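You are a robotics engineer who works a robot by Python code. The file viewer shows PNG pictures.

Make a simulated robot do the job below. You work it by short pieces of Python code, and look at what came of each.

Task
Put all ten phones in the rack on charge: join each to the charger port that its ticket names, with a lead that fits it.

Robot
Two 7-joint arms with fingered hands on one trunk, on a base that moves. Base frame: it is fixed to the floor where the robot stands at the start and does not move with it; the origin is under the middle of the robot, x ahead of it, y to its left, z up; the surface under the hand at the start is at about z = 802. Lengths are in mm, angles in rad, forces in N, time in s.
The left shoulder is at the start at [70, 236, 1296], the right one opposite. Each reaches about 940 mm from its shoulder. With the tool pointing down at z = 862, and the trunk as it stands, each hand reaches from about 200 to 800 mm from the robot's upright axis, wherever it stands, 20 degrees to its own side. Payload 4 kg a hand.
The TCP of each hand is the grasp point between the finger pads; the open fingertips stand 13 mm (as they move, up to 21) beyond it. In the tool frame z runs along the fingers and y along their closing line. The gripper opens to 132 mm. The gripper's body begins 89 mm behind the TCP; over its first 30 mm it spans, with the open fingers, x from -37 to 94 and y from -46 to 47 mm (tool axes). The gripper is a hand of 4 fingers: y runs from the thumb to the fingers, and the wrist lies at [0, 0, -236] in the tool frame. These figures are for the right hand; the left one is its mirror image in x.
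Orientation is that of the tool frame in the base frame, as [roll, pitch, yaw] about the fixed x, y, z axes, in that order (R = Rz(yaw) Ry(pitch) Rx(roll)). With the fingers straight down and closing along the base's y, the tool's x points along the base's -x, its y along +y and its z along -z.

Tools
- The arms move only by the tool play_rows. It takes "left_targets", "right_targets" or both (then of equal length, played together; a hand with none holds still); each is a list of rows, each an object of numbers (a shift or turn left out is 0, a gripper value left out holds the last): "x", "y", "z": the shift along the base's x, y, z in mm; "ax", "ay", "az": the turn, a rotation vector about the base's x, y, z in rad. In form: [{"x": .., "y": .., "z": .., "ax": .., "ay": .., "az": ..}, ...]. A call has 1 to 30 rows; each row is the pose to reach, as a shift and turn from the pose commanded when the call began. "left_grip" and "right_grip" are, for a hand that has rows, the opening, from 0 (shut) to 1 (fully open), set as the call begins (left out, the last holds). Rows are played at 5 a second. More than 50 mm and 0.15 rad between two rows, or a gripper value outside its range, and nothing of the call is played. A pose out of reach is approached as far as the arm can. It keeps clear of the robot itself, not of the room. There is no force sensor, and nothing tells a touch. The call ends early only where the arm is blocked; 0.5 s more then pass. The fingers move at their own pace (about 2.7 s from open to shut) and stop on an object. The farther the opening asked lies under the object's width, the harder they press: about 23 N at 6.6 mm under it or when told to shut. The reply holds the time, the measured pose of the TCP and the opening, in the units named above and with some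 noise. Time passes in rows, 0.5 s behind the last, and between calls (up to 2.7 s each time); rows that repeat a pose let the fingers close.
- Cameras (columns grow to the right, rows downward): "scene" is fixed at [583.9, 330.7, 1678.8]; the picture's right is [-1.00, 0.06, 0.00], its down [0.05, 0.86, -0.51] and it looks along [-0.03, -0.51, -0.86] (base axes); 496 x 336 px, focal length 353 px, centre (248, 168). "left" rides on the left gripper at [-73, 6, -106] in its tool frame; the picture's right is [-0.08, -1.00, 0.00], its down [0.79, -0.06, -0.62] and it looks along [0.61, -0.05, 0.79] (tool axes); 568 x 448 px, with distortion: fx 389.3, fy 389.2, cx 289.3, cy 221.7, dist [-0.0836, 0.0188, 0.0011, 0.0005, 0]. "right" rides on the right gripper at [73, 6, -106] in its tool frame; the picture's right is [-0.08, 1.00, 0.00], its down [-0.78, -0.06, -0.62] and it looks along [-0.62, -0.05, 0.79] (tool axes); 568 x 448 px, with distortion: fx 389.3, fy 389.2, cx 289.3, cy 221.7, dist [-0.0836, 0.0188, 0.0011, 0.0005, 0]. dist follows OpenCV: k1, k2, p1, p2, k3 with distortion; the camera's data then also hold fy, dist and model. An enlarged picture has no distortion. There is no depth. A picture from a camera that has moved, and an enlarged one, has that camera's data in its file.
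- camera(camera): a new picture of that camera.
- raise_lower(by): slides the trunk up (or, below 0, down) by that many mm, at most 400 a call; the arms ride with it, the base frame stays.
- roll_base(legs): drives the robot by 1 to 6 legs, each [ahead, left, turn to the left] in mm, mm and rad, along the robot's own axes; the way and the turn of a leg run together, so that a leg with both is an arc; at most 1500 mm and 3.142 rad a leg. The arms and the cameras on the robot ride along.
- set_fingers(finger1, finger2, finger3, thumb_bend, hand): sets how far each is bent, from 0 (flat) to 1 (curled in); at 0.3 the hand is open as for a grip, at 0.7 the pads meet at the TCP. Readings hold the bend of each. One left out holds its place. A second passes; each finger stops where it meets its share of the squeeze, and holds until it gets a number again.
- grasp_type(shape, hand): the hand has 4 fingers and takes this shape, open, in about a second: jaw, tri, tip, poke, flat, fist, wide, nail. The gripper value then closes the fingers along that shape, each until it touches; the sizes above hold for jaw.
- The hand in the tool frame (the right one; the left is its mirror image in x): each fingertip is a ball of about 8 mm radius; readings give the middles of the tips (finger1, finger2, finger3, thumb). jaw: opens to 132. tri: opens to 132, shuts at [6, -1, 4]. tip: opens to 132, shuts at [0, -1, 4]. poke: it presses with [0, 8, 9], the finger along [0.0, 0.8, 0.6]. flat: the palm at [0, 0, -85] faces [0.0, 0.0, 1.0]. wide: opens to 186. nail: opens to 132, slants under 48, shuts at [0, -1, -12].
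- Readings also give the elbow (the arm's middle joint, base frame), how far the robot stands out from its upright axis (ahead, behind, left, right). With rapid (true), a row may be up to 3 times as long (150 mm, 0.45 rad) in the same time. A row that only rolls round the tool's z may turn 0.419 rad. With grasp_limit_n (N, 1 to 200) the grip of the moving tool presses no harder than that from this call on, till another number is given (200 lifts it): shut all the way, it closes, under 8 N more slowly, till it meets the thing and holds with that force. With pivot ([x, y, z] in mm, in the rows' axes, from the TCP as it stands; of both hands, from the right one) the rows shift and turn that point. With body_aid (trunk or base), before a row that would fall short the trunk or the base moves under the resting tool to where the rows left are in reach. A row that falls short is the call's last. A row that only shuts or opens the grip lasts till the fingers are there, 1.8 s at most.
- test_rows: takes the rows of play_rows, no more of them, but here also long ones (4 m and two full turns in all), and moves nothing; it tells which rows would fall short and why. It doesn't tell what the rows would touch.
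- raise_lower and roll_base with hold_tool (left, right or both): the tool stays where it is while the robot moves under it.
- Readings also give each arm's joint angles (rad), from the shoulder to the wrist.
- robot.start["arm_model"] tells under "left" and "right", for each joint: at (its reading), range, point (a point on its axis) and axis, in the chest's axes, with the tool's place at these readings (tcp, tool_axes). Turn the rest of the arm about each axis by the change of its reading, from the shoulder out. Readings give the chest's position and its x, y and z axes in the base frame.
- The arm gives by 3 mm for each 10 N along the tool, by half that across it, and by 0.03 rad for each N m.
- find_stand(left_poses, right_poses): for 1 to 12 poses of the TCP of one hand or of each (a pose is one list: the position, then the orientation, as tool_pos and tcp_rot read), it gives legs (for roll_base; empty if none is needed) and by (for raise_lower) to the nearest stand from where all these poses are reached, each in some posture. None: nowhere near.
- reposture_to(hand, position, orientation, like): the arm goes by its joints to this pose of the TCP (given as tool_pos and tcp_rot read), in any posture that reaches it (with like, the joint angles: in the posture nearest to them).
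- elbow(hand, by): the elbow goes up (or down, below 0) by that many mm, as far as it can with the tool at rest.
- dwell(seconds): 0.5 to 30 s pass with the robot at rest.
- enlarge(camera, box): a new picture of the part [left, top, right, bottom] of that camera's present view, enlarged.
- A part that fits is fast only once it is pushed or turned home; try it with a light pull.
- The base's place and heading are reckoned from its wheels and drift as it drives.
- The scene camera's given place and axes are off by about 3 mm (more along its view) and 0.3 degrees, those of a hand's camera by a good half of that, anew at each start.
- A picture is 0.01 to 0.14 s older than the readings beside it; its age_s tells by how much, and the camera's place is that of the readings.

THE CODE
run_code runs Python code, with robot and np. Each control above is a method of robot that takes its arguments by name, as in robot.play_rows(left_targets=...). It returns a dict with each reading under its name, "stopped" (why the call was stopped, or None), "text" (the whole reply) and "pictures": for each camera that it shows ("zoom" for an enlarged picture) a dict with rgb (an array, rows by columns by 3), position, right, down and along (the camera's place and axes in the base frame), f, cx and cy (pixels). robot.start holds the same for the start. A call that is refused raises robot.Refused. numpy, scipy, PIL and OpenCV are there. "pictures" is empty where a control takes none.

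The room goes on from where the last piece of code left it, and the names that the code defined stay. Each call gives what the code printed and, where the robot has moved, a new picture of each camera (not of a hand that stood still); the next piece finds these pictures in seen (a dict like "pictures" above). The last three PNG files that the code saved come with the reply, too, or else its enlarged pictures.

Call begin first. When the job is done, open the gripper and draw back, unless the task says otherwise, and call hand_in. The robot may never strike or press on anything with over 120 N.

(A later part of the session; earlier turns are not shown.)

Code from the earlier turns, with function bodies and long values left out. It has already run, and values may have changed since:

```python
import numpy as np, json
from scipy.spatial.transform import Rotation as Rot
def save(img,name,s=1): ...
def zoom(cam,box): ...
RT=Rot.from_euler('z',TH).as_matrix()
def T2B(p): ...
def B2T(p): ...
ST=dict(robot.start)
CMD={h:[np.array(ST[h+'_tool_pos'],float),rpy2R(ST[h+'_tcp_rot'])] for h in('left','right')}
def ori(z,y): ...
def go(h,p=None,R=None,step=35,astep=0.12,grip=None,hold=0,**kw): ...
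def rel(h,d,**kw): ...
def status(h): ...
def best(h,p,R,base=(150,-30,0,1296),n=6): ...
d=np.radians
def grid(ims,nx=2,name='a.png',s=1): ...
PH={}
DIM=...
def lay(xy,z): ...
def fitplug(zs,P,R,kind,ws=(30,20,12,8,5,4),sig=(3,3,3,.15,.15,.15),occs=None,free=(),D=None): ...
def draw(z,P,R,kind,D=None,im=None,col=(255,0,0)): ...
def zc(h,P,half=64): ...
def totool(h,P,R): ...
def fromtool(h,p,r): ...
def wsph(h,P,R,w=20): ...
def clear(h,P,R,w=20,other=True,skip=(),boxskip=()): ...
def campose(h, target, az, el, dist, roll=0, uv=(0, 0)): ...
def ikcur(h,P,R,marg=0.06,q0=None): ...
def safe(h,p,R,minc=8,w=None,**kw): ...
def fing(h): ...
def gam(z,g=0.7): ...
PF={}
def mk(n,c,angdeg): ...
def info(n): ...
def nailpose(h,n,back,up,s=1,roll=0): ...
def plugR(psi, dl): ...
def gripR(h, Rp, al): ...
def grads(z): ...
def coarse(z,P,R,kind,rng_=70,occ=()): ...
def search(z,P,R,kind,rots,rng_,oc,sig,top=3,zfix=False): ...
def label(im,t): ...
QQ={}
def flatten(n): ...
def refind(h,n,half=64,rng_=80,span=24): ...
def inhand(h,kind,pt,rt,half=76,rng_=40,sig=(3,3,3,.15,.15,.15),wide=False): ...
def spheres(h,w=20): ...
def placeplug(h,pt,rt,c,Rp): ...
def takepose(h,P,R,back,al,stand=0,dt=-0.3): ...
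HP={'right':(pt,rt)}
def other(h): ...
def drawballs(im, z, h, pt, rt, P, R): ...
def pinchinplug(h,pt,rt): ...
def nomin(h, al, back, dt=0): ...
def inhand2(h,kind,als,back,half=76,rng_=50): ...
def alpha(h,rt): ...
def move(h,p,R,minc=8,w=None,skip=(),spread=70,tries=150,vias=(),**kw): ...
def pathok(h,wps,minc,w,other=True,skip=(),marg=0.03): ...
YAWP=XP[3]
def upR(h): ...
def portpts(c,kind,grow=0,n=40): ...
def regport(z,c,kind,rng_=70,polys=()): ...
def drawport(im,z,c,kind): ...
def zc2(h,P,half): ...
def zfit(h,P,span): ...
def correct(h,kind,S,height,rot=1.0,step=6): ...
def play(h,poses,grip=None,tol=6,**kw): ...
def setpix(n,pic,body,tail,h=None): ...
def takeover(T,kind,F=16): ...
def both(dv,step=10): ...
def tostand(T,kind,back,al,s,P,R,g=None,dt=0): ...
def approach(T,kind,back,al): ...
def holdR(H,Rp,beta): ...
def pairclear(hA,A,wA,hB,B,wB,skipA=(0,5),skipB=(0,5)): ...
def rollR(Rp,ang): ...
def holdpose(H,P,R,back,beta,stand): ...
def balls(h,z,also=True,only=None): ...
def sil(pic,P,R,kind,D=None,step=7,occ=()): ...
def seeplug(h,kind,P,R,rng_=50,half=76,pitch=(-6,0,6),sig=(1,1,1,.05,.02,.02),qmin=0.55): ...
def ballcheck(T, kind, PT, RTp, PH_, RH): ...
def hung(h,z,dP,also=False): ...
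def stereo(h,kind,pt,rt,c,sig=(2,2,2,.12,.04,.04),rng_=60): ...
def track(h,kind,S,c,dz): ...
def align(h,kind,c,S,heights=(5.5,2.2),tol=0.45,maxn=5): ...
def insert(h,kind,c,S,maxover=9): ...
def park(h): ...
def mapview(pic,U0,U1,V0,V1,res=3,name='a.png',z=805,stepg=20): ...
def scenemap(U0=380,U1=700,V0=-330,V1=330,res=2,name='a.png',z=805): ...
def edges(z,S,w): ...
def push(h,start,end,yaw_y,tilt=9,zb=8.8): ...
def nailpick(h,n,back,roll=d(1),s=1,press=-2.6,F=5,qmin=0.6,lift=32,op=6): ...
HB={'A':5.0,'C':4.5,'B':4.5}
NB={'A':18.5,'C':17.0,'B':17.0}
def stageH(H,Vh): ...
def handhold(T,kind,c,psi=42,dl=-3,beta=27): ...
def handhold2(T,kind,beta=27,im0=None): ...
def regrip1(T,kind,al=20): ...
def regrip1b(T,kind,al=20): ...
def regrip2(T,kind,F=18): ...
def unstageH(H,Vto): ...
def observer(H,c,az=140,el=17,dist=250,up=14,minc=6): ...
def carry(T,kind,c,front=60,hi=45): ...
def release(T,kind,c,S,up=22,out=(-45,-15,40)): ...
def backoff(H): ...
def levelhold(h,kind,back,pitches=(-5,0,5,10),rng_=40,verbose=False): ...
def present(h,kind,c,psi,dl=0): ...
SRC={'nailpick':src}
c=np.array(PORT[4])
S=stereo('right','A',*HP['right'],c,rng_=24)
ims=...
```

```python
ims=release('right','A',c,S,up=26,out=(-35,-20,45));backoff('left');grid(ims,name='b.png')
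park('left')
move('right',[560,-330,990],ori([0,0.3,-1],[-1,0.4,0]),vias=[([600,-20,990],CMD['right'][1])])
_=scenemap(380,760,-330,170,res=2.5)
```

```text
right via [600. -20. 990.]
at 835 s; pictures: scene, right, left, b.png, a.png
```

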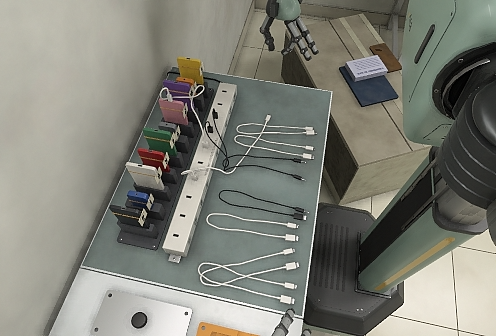

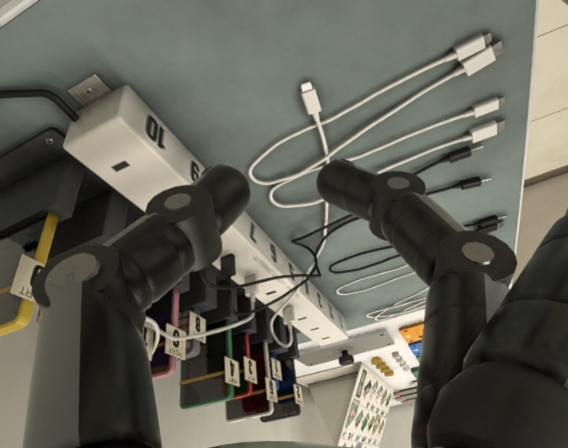

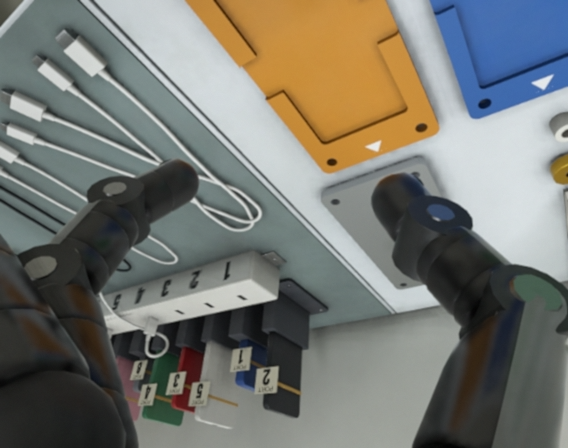

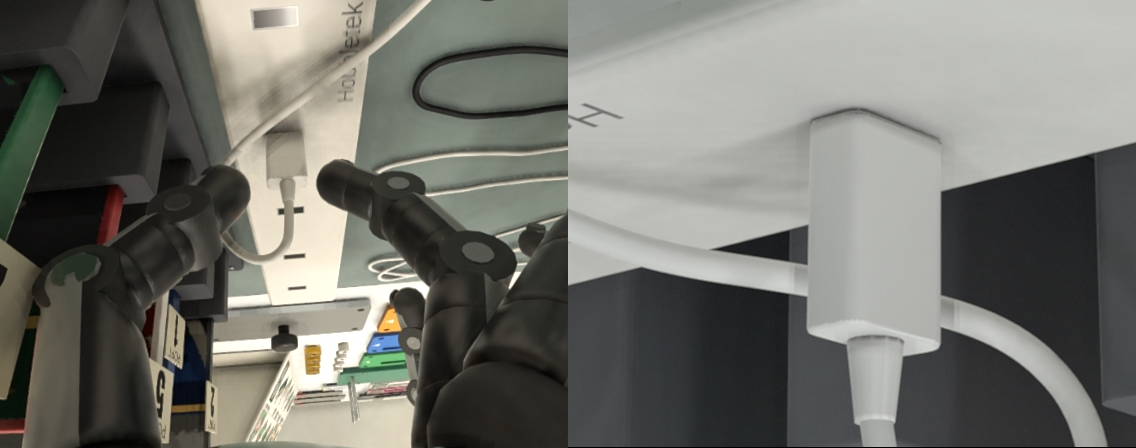

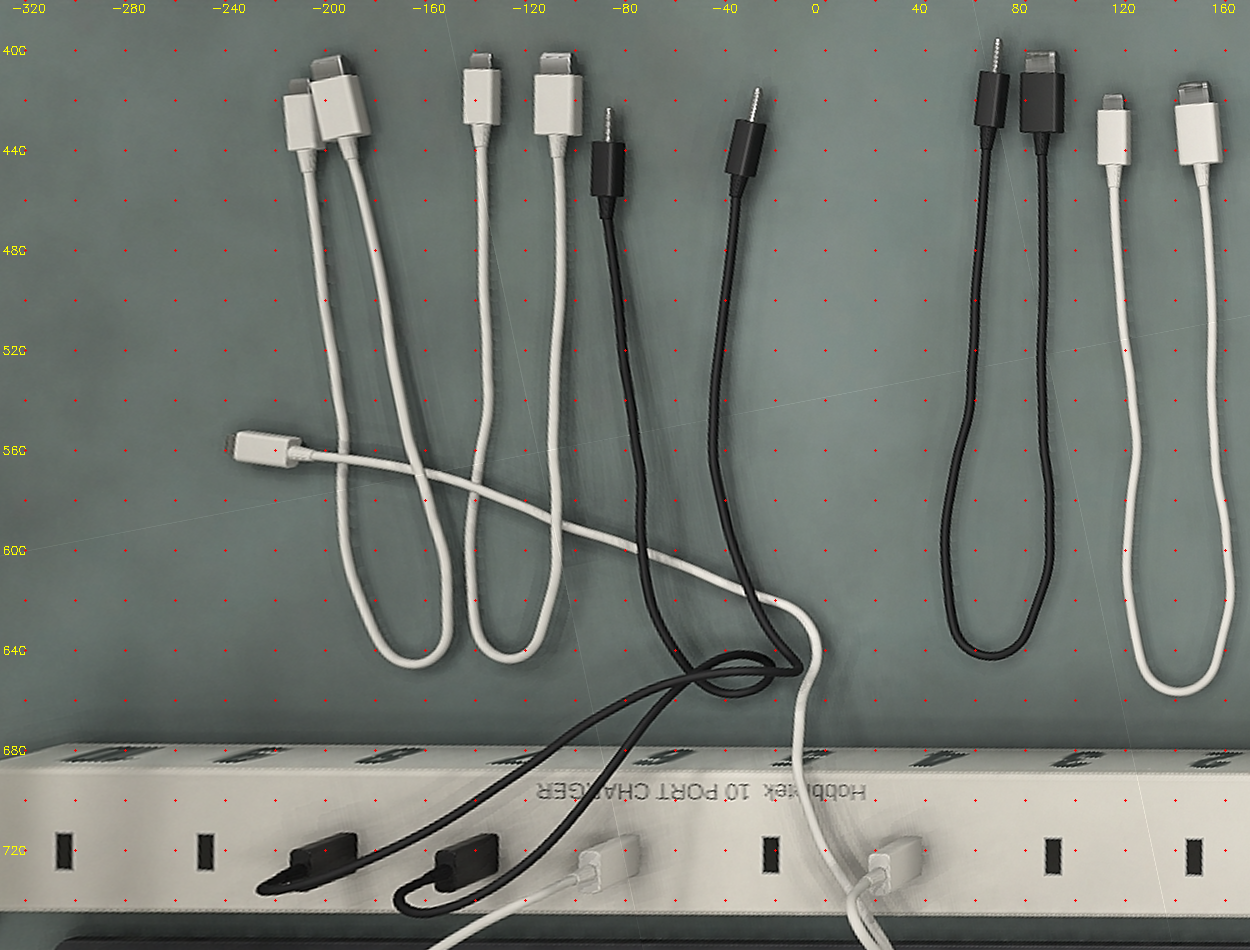

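```python
YAWX=[0.0]
def upR(h):
    y=YAWP+YAWX[0];ev=np.array([-np.sin(y),np.cos(y),0]);t=ev if h=='left' else -ev;a=np.array([0,0,-1.]);return RT@np.stack([np.cross(t,a),t,a],1)
for n in('grey','orange'):
  for yw in(0,15,25):
    for al in(10,20):
        YAWX[0]=d(yw);p,Rr=placeplug('right',*nomin('right',d(al),15.5),np.array(PH[n]),upR('right'))
        print(n,PH[n],yw,al,clear('right',T2B(p),Rr,8,False,(),(n,)),best('right',p,Rr,base=(186,-17,0,1391)) if 0 else ikcur('right',T2B(p),Rr)[1])
YAWX[0]=0
P_,R_=campose('left',[790,-130,930],d(165),d(25),330,0)
stageH('left',-70)
move('left',B2T(P_),R_,hold=1,grip=0.8,w=110)
save(zoom('left',[100,60,480,360]),'a.png',1.5)
```

```text
grey [811.8 -55.4 917. ] 0 10 (np.float64(14.4), 't_grey', 0) True
grey [811.8 -55.4 917. ] 0 20 (np.float64(14.4), 't_grey', 0) True
grey [811.8 -55.4 917. ] 15 10 (np.float64(14.6), 't_grey', 0) True
grey [811.8 -55.4 917. ] 15 20 (np.float64(14.6), 't_grey', 0) True
grey [811.8 -55.4 917. ] 25 10 (np.float64(14.9), 't_grey', 0) True
grey [811.8 -55.4 917. ] 25 20 (np.float64(13.5), 't_pink', 1) True
orange [ 811.3 -217.4  926.8] 0 10 (np.float64(15.5), 't_orange', 0) True
orange [ 811.3 -217.4  926.8] 0 20 (np.float64(15.6), 't_orange', 0) True
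orange [ 811.3 -217.4  926.8] 15 10 (np.float64(15.7), 't_orange', 0) True
orange [ 811.3 -217.4  926.8] 15 20 (np.float64(15.7), 't_orange', 0) True
orange [ 811.3 -217.4  926.8] 25 10 (np.float64(16.1), 't_orange', 0) True
orange [ 811.3 -217.4  926.8] 25 20 (np.float64(14.6), 't_yellow', 1) True
at 843 s; pictures: scene, left, a.png
```

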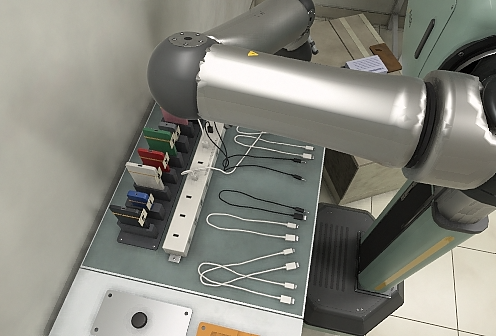

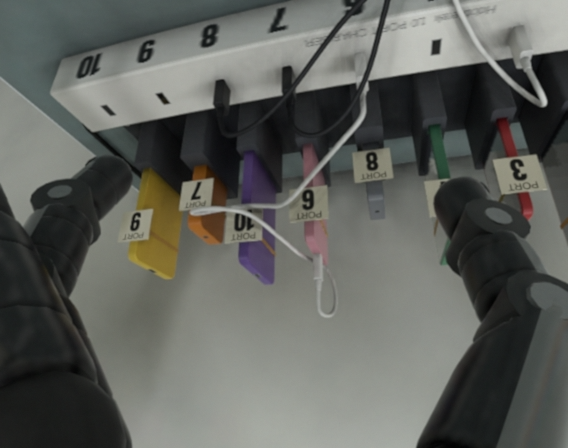

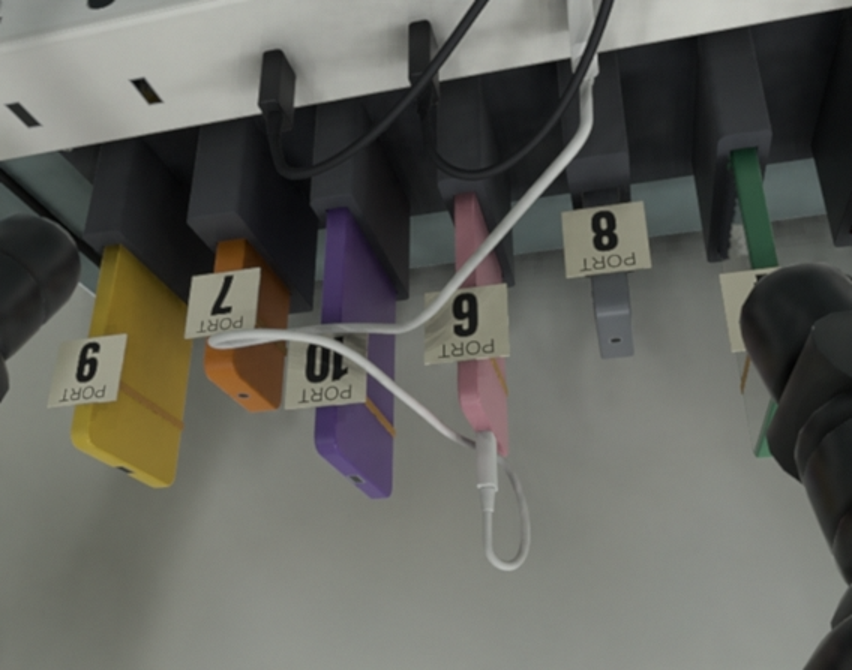

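```python
status('left')
stageH('left',-70);status('left')
mk('6B',(439,-32),168)
grid(nailpick('right','6B',NB['B']))
```

```text
left T [ 607.949  -81.792 1009.7  ] cmd [ 610.702  -81.588 1008.229] z [ 0.444 -0.12  -0.888] y [-0.323 -0.946 -0.033] w 105.5 q [1.566, 0.0, -1.88, 2.023, -1.388, -0.611, 1.702] elb [ 599.952  187.866 1377.2  ]
left T [519.308 201.23  985.8  ] cmd [520. 200. 985.] z [-0.001 -0.858 -0.513] y [-0.843  0.277 -0.461] w 31.5 q [1.405, 1.456, -2.169, 2.033, -0.389, 0.595, -1.604] elb [ 314.689  562.255 1355.3  ]
6B c=[441.678 -31.371 805.713] ang=168.4 q 0.54
6B c=[440.756 -32.124 805.683] ang=168.4 q 0.54
Traceback (most recent call last):
  File "code129", line 4, in <module>
    grid(nailpick('right','6B',NB['B']))
         ~~~~~~~~^^^^^^^^^^^^^^^^^^^^^^
RuntimeError: poor fit
at 853 s; pictures: scene, right, left, a.png
```

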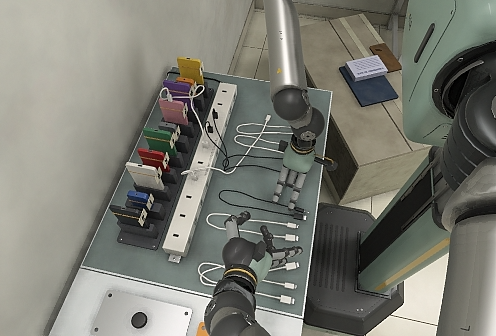

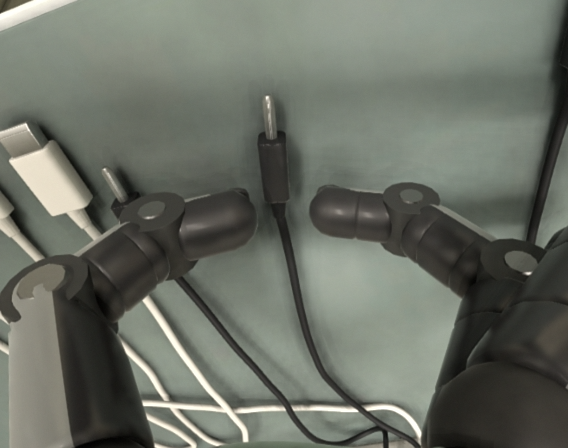

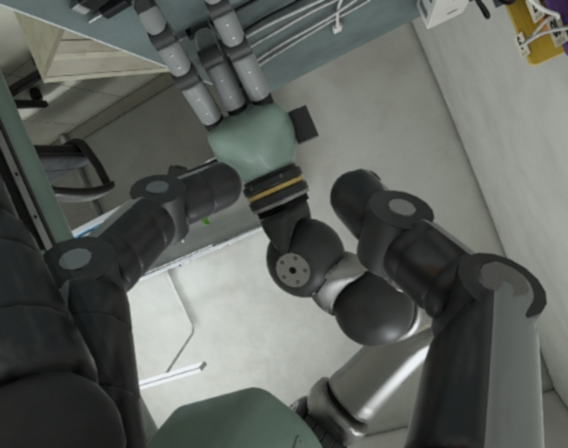

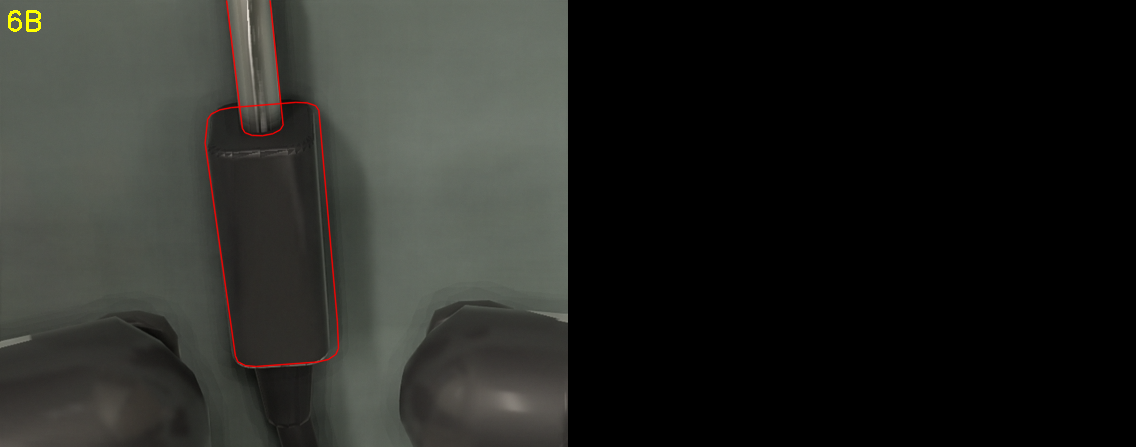

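```python
P,R=PF['6B'];z=zc('right',P+R@[0,0,-4],84);ims=[]
for w,t in((9.7,8.5),(9,9),(9,8),(8.5,8.5)):
    D=dict(DIM['B'],w=w,t=t);P0=P.copy();P0[2]=801+t/2+0.5
    P1,R1,q,x=fitplug([z],P0,R,'B',ws=(12,8,5,4),sig=(3,.3,3,.01,.1,.01),occs=[balls('right',z)],D=D);print(w,t,q,B2T(P1));ims.append(draw(z,P1,R1,'B',D=D,im=gam(z,0.6)))
grid(ims)
```

```text
9.7 8.5 0.6194029850746269 [429.913 -30.126 805.745]
9 9 0.8769230769230769 [429.746 -29.944 805.997]
9 8 0.859375 [430.259 -30.143 805.442]
8.5 8.5 0.671875 [429.924 -30.014 805.861]
at 853 s; pictures: a.png
```

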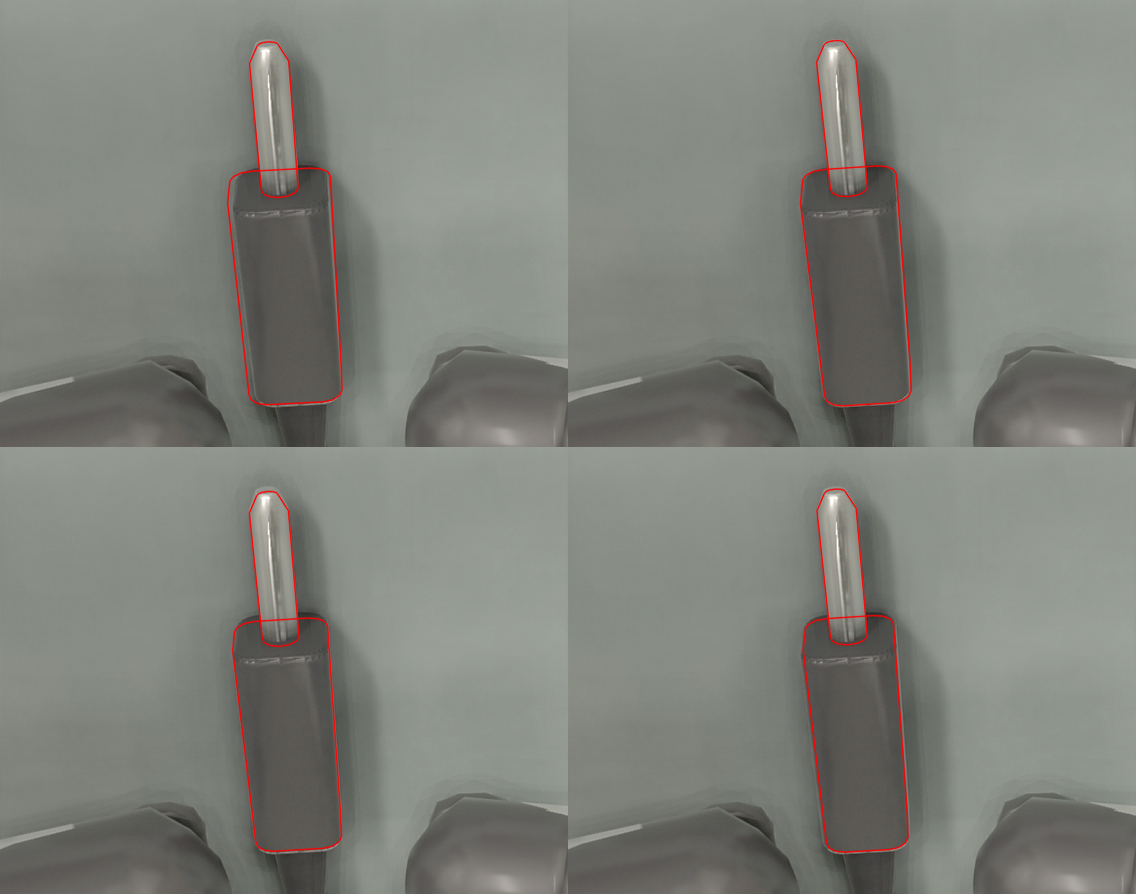

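```python
DIM['B'].update(w=9.0,t=9.0,l=21.8,tl=13.9)
mk('6B',(440.7,-32),168.4)
grid(nailpick('right','6B',NB['B']))
```

```text
6B c=[440.997 -32.084 805.731] ang=167.4 q 0.80
6B c=[441.039 -31.556 805.863] ang=167.5 q 0.88
press [-1.801  2.575  1.488]
f[0.1, 9.0, -10.0] t[0.5, -13.5, -12.4] s[-23.4, 96.7, -7.3] w5.5 b[0.08, 0.74, 0.06, 0.9]
f[0.1, 9.0, -10.0] t[0.5, -13.5, -12.4] s[-22.6, 86.6, -0.6] w5.4 b[0.12, 0.74, 0.16, 0.9]
level [15.748 -1.134 -6.268] a [ 1.   -0.01 -0.  ] w [-0.01  -0.999 -0.035] q [0.8  0.87 0.78]
[array([ -9.841,   4.09 , -15.744]), array([ 12.724,   5.692, -15.123])]
at 861 s; pictures: scene, right, a.png
```

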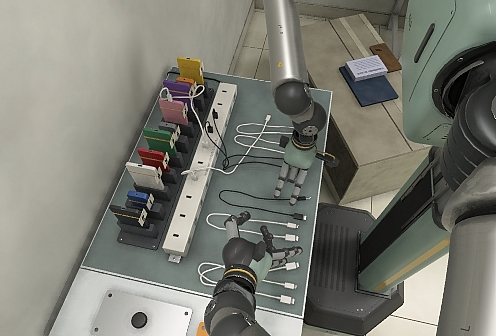

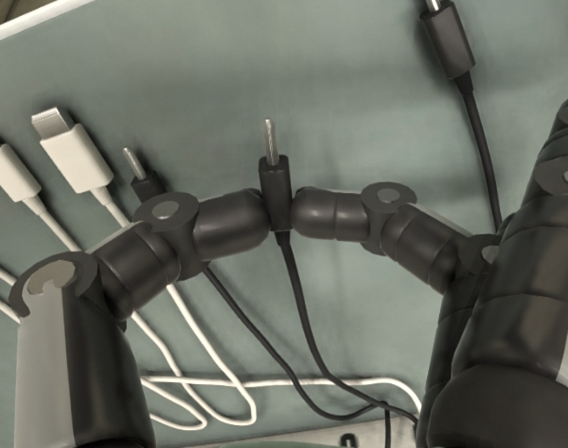

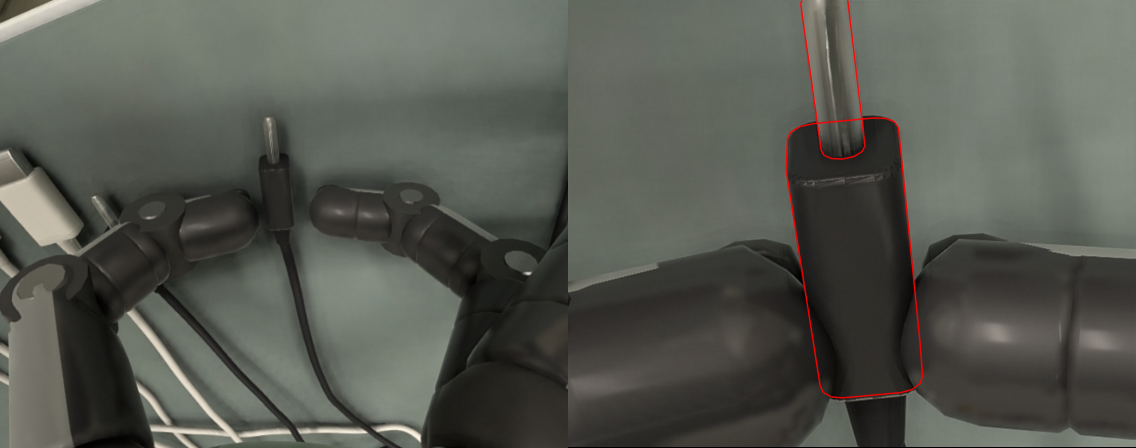

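```python
HB['B']=4.0
grid(handhold('right','B',[510,-70,945]))
```

```text
level [16.019 -1.225 -6.796] a [ 0.999 -0.01  -0.051] w [-0.012 -0.999 -0.032] q [0.88 0.82 0.79]
see left shift(w,t,a) [-0.488  1.103 -0.677] turn [0.7 0.2 0.2] depth 0.0 q 0.62 pinch [-9.726 -0.464 16.168]
see left shift(w,t,a) [ 0.468 -0.447  0.875] turn [-1.1  0.1 -0. ] depth -0.0 q 0.55 pinch [-0.638  1.239 -4.833]
at 873 s; pictures: scene, right, left, a.png
```

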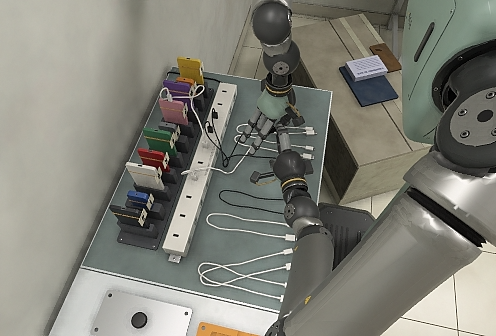

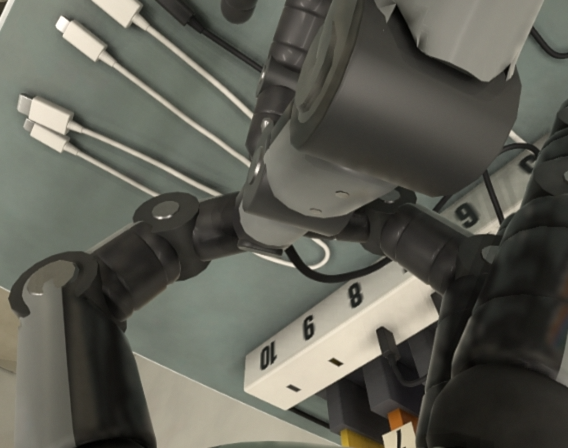

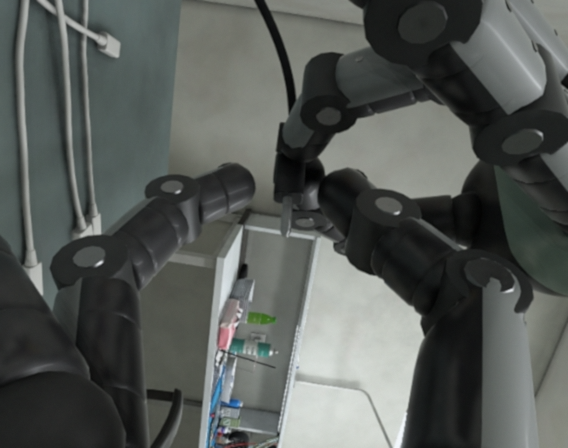

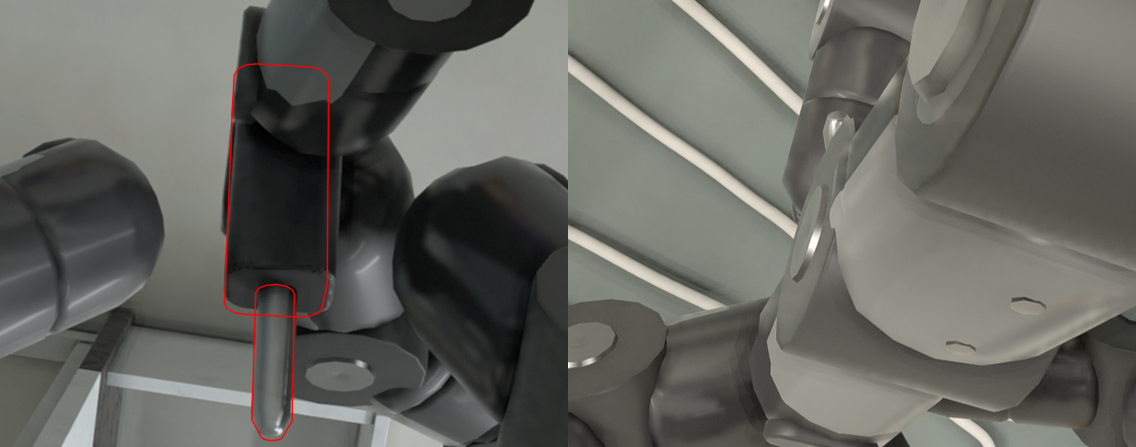

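```python
P,R=fromtool('left',*HP['left']);z=zc('left',P+R@[0,0,-2],76);ims=[]
for t in(9,9.5,10,10.5):
    D=dict(DIM['B'],t=t)
    P1,R1,q,x=fitplug([z],P+R[:,1]*(t-9)/2,R,'B',ws=(8,5,4),sig=(1,1,1,.05,.02,.02),occs=[balls('left',z)],D=D);print(t,q,R.T@(P1-P));ims.append(draw(z,P1,R1,'B',D=D,im=gam(z,0.6)))
grid(ims)
```

```text
9 0.5471698113207547 [-0.348 -0.048 -0.576]
9.5 0.580952380952381 [-0.205  0.089 -0.651]
10 0.6407766990291263 [-0.018  0.255 -0.283]
10.5 0.2972972972972973 [ 0.345  0.407 -0.048]
at 873 s; pictures: a.png
```

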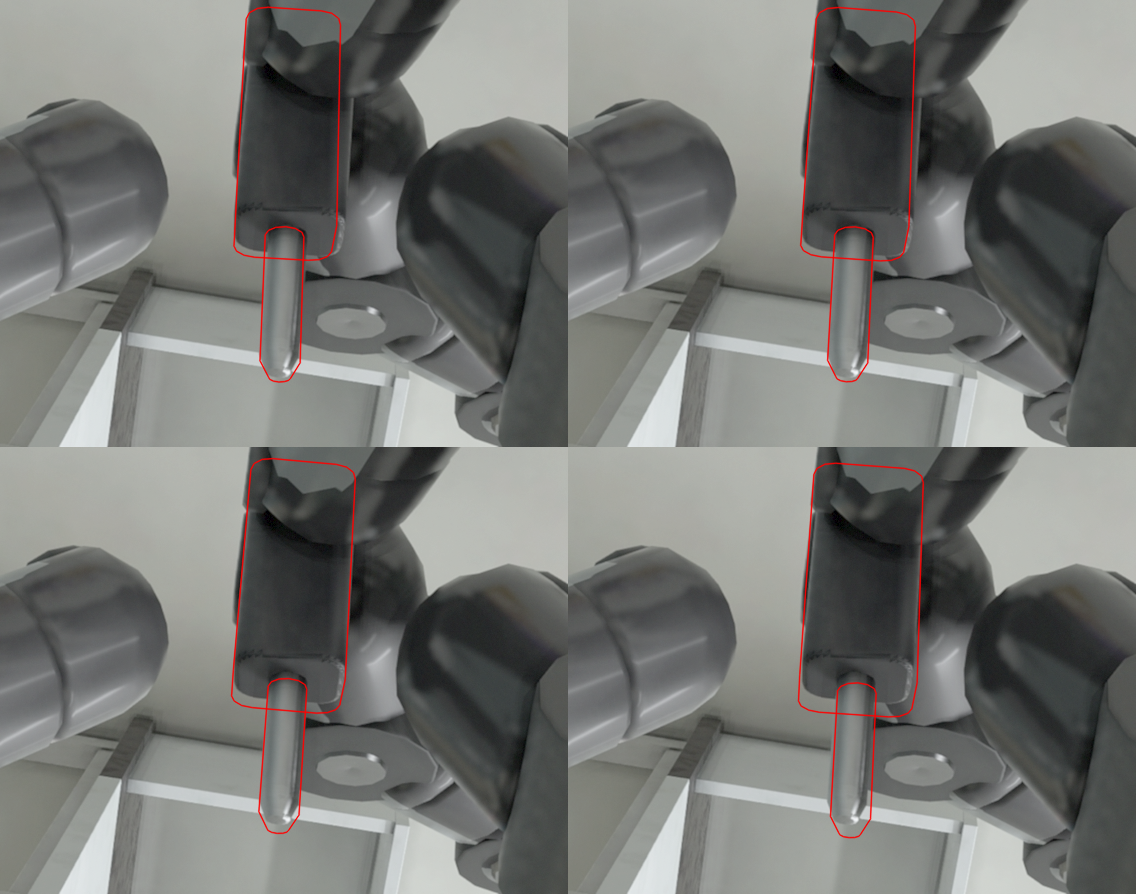

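```python
P1,R1,q,D=fitplug([z],P+R[:,1]*0.4,R,'B',ws=(8,5,4),sig=(1,1,1,.05,.02,.02),occs=[balls('left',z)],D=dict(DIM['B'],t=10),free=('t','tl','w'));print(q,R.T@(P1-P),D)
DIM['B'].update(t=9.9);HP['left']=totool('left',P1,R1)
grid(regrip1('right','B',al=10))
```

```text
0.7352941176470589 [-0.152  0.232 -0.446] {'w': np.float64(9.722857738108566), 't': np.float64(9.930881370454532), 'l': 21.8, 'tw': 3.5, 'tt': 3.5, 'tl': np.float64(13.28462629895349), 'ch': 0.8, 'cl': 1.5, 'r': 2.0}
H f[0.0, 9.4, 4.8] t[0.1, -12.1, 2.9] s[23.2, 78.1, 2.9] w5.3 b[0.16, 0.69, 0.26, 0.68]
Traceback (most recent call last):
  File "code134", line 3, in <module>
    grid(regrip1('right','B',al=10))
         ~~~~~~~^^^^^^^^^^^^^^^^^^^
RuntimeError: H width
at 875 s; pictures: scene, left, a.png
```

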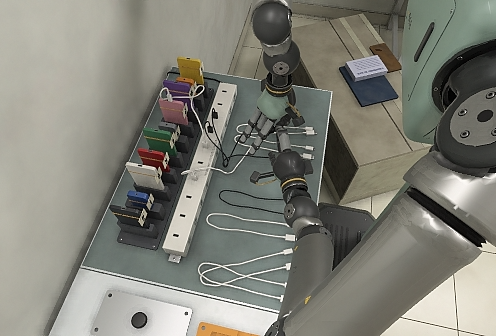

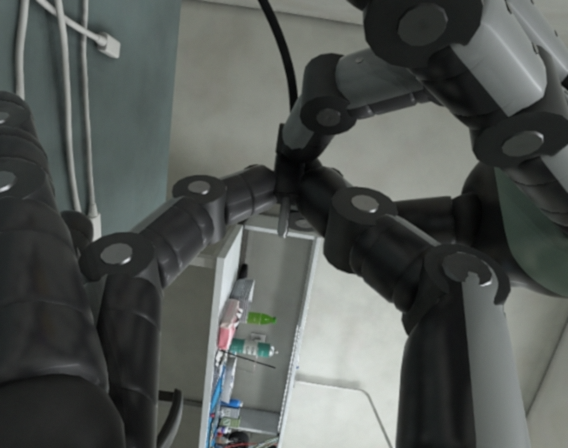

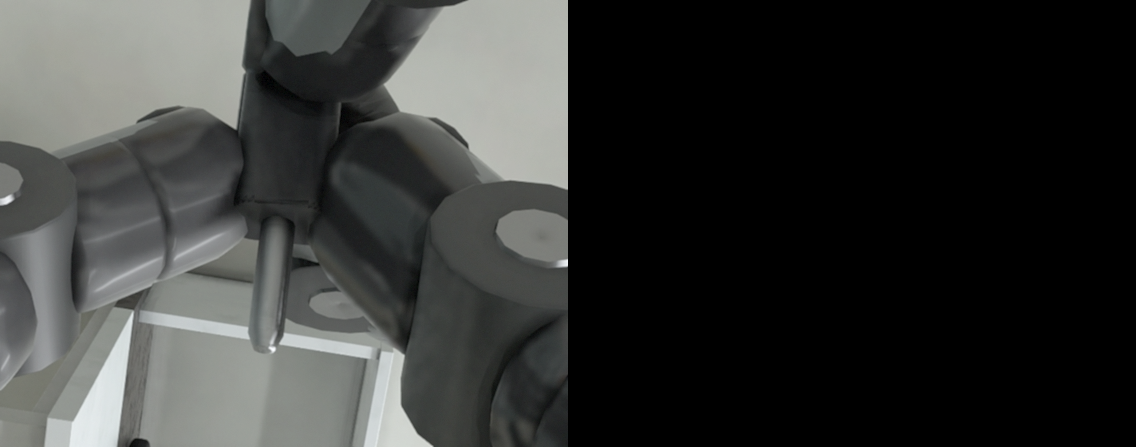

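```python
DIM['B'].update(t=9.7,w=9.1,tl=13.7)
SRC['regrip1']=SRC['regrip1'].replace("D['t']-4.2<w","D['t']-5.2<w");exec(SRC['regrip1'])
grid(regrip1('right','B',al=10))
```

```text
H f[0.0, 9.4, 4.8] t[0.1, -12.1, 2.9] s[23.2, 78.1, 2.9] w5.3 b[0.15, 0.69, 0.26, 0.68]
H sees 0.47 [ 0.04   0.021 -0.252] [-0.2 -0.1  0.1]
T sees 0.58 [1.245 1.396 1.918] [-0.   1.   0.2]
see right shift(w,t,a) [-0.381 -0.511  0.007] turn [0.  0.3 0.1] depth 0.3 q 0.65 pinch [  1.005   0.325 -14.469]
ballcheck (score,along ray,t) [[0.96, 0.4, 0.1], [0.37, -2.4, 2.34]]
  off [-0.5   -0.23  -0.278]
at 892 s; pictures: scene, right, a.png
```

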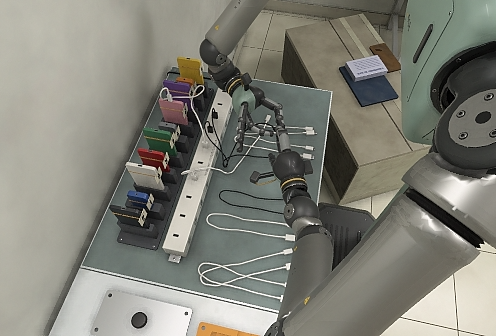

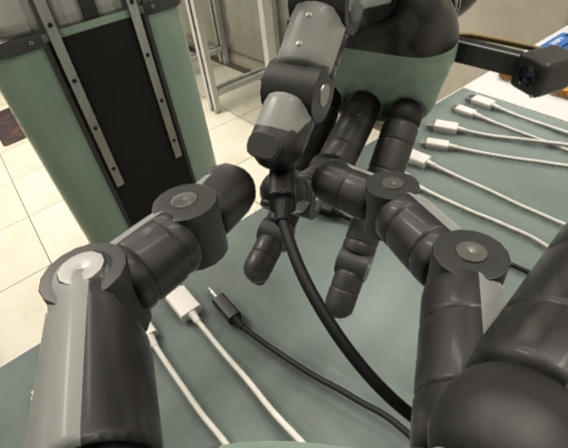

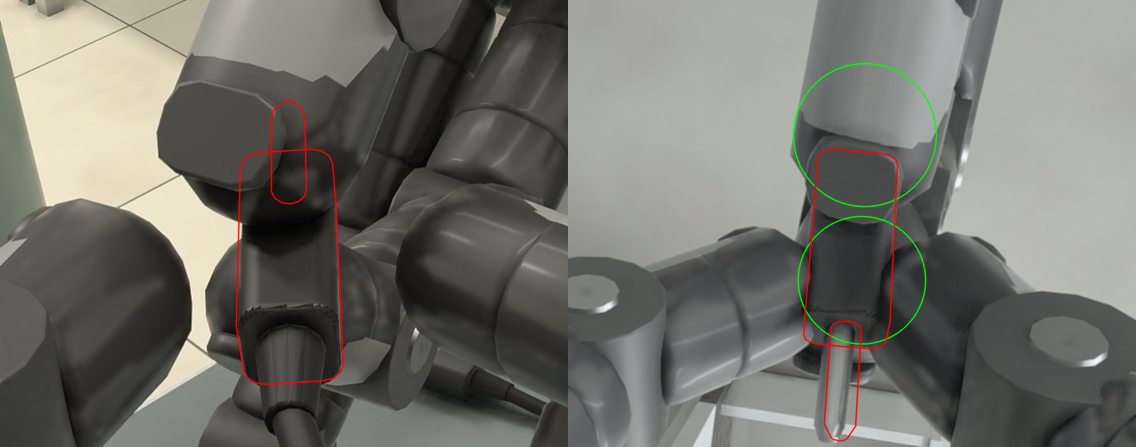

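```python
grid(regrip2('right','B'))
```

```text
T f[-0.7, 10.0, 4.3] t[-0.3, -10.7, 3.5] s[-22.8, 81.3, 4.1] w3.6 b[0.25, 0.69, 0.23, 0.69]
see left shift(w,t,a) [ 0.224 -0.291  0.564] turn [ 2.  -0.1 -0. ] depth -0.1 q 0.76 pinch [-13.056   1.677  22.711]
see right shift(w,t,a) [ 0.031 -0.989 -0.638] turn [ 0.6  0.3 -0.1] depth 0.1 q 0.51 pinch [  0.368   0.632 -14.963]
alpha 7.4452023147960915
at 898 s; pictures: scene, right, left, a.png
```

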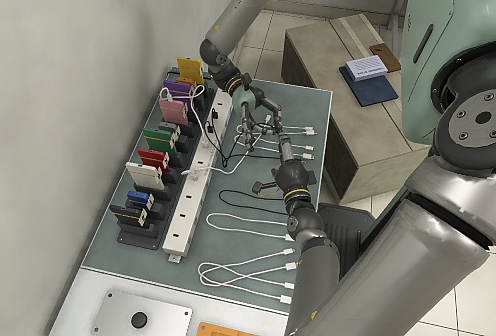

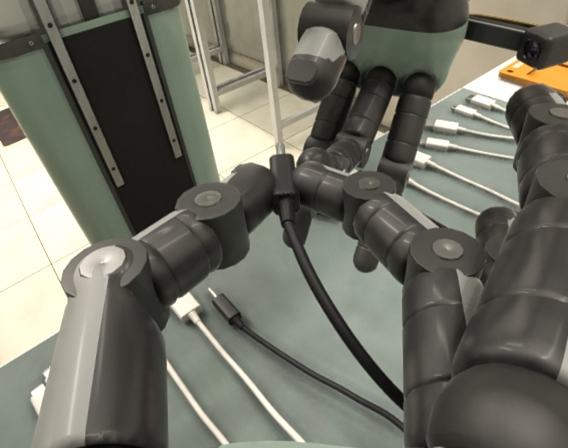

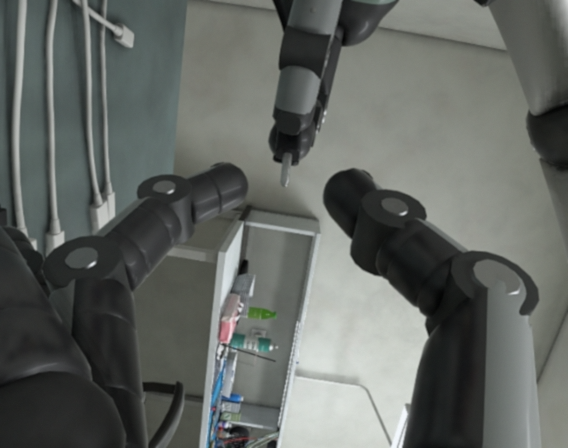

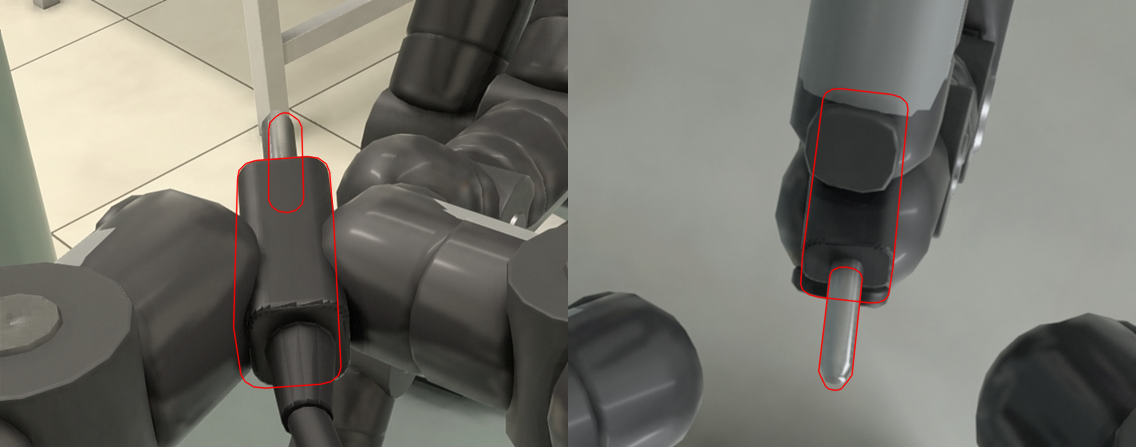

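```python
def refitT(T,kind,yaws=(-8,-4,0,4,8),rolls=(0,)):
    P,R=fromtool(T,*HP[T]);z=zc(T,P+R@[0,0,-5],64);oc=balls(T,z);out=[]
    for y in yaws:
      for r in rolls:
        P1,R1,q=search(z,P,R,kind,[(0,y,r)],20,oc,(1,.5,1,.02,.04,.04));out.append((q,P1,R1,y,r))
    q,P1,R1,y,r=max(out,key=lambda o:o[0]);HP[T]=totool(T,P1,R1);QQ['hand']=q
    print('refit',np.round([o[0] for o in out],2),np.degrees(Rot.from_matrix(R.T@R1).as_rotvec()).round(1),'pinch',np.mean(pinchinplug(T,*HP[T]),0),'alpha %.1f'%alpha(T,HP[T][1]));return draw(z,P1,R1,kind,im=gam(z,0.7))
grid([refitT('right','B')],1)
```

```text
refit [0.45 0.53 0.61 0.73 0.46] [0.2 3.4 0.3] pinch [  1.137   0.692 -15.099] alpha 7.3
at 898 s; pictures: a.png
```

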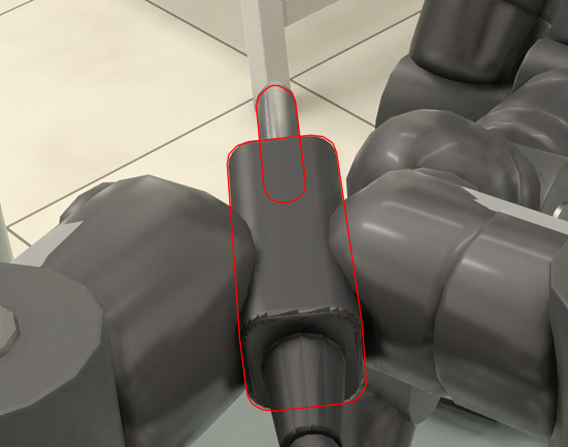

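```python
def carryP(T,kind,c,hi=24,zv=1000):
    pt,rt=HP[T];tl=DIM[kind]['tl'];c=np.array(c)
    p,Rr=placeplug(T,pt,rt,[665,c[1],max(zv,c[2]+tl+hi)],upR(T));move(T,p,Rr,step=14,astep=0.08,spread=25)
    p,Rr=placeplug(T,pt,rt,c+[0,0,tl+hi+10],upR(T));safe(T,p,Rr,minc=5,step=10)
    p,Rr=placeplug(T,pt,rt,c+[0,0,tl+11],upR(T));print('clear',clear(T,T2B(p),Rr,ST[T+'_width'],False,(0,5)));go(T,p,Rr,step=6,hold=2)
YAWX[0]=d(-10);c=np.array(PH['grey'])
unstageH('left',c[1]);carryP('right','B',c);observer('left',c,az=144,el=17)
grid([zfit('right',T2B(c+[0,0,20]),70),zfit('left',T2B(c+[0,0,20]),70)])
```

```text
right via [563. -70. 973.]
clear (np.float64(31.4), 't_green', 1)
at 919 s; pictures: scene, right, left, a.png
```

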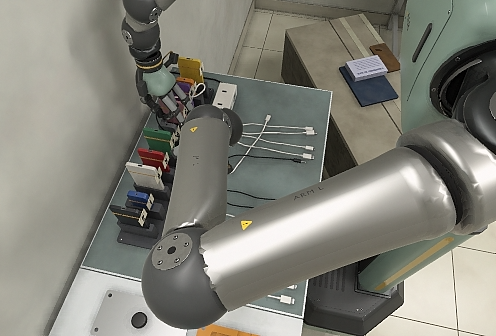

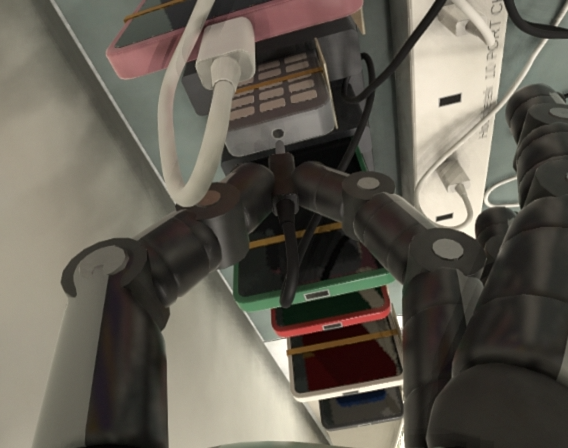

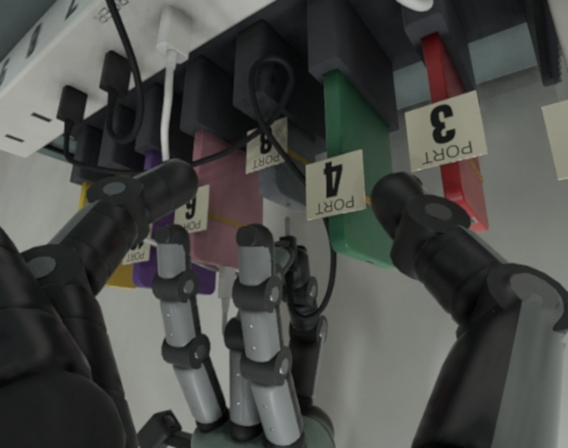

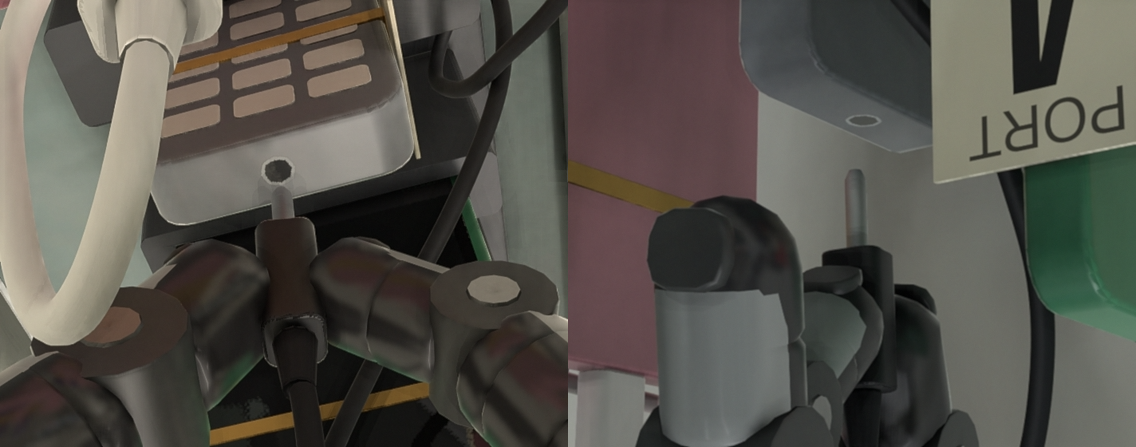

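```python
S=stereo('right','B',*HP['right'],c,rng_=40);grid(S['ims'],name='b.png')
if S['e']<0.6 and S['q']>0.45:
    correct('right','B',S,5.5);S=stereo('right','B',S['pt'],S['rt'],c,rng_=30);grid(S['ims'])
```

```text
tip-port [-0.394 -1.449  8.578] turn(U,V,Z) [ 1.9 -0.4  0.2] q 0.76 [0.84 1.   0.75 1.  ] [0.08, 0.08]
tip-port [-0.312 -0.622  5.858] turn(U,V,Z) [-0.1 -0.2  0.6] q 0.80 [0.9  0.82 0.72 1.  ] [0.02, 0.02]
at 920 s; pictures: scene, b.png, a.png
```

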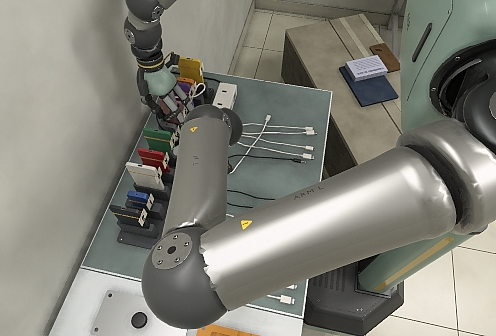

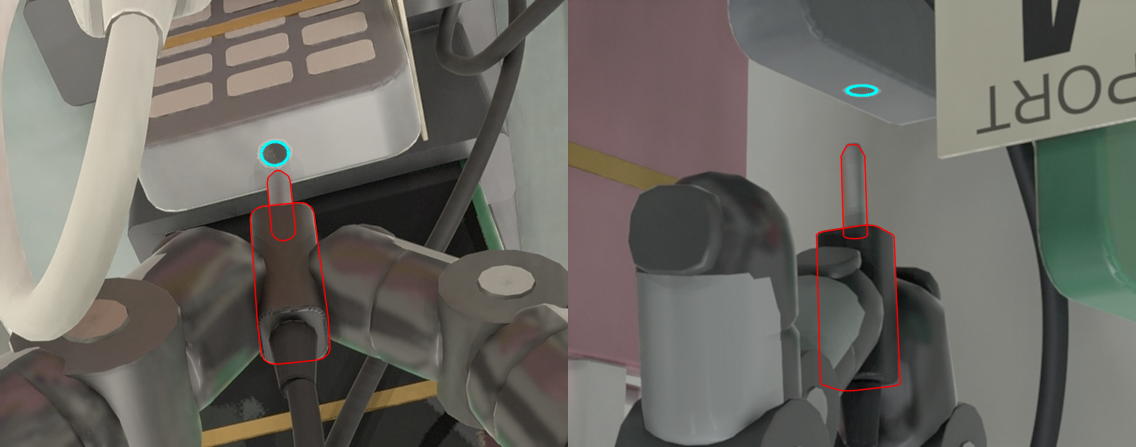

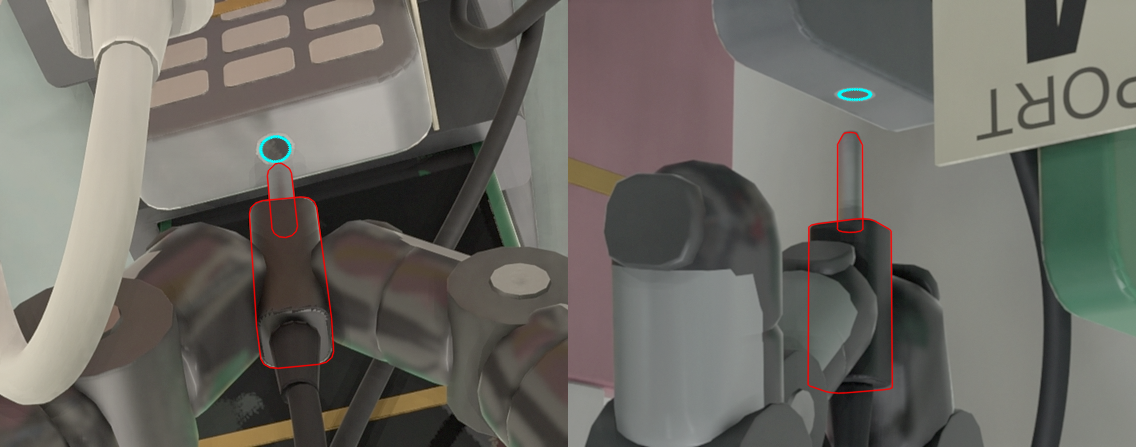

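```python
def align(h,kind,c,S,heights=(5.5,3.0),tol=0.5,maxn=5):
    for i in range(maxn):
        if S['q']<0.45 or S['qs'][1]<0.35 or S['qs'][3]<0.35 or S['e']>0.8:grid(S['ims']);raise RuntimeError('stereo poor')
        if i>=len(heights) and (np.abs(S['tip'][:2]).max()<tol or i==maxn-1):break
        correct(h,kind,S,heights[min(i,len(heights)-1)],rot=(1,0.6,0.3,0,0)[i]);S=stereo(h,kind,S['pt'],S['rt'],c,rng_=20)
    return S
S=align('right','B',c,S,heights=(3.0,));ims=insert('right','B',c,S);grid(S['ims']+[ims[0],ims[len(ims)//2],ims[-2],ims[-1]])
```

```text
tip-port [0.272 0.448 2.862] turn(U,V,Z) [-0.1 -0.1  0.8] q 0.79 [0.8  0.75 0.83 0.98] [0.02, 0.02]
gap [-0.016 -0.045 11.17 ] tilt [0.2 0.8] q 0.78 give [-0.167 -0.847 -0.846] 3.9
gap [0.008 0.005 9.924] tilt [0.2 1. ] q 0.87 give [-0.495  0.722  0.854] 3.8
gap [0.074 0.157 7.135] tilt [0.1 0.3] q 0.73 give [-1.31   0.067 -0.546] 3.8
gap [0.092 0.195 5.688] tilt [-0.3 -0.6] q 0.66 give [-0.529 -0.133  0.154] 3.8
gap [0.031 0.066 4.402] tilt [0.1 0.8] q 0.79 give [-0.765 -0.405  3.954] 3.9
gap [0.06  0.134 1.617] tilt [-0.1 -0.1] q 0.74 give [-1.459  0.051  1.854] 4.4
gap [0.117 0.289 0.148] tilt [-0.3 -0.6] q 0.57 give [-0.073 -0.086  2.054] 4.4
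gap [0.106 0.26  0.091] tilt [-0.3 -0.6] q 0.64 give [-0.073 -0.086  3.654] 4.5
cmd gap -4.4 lat [0.    0.406]
at 927 s; pictures: scene, right, a.png
```

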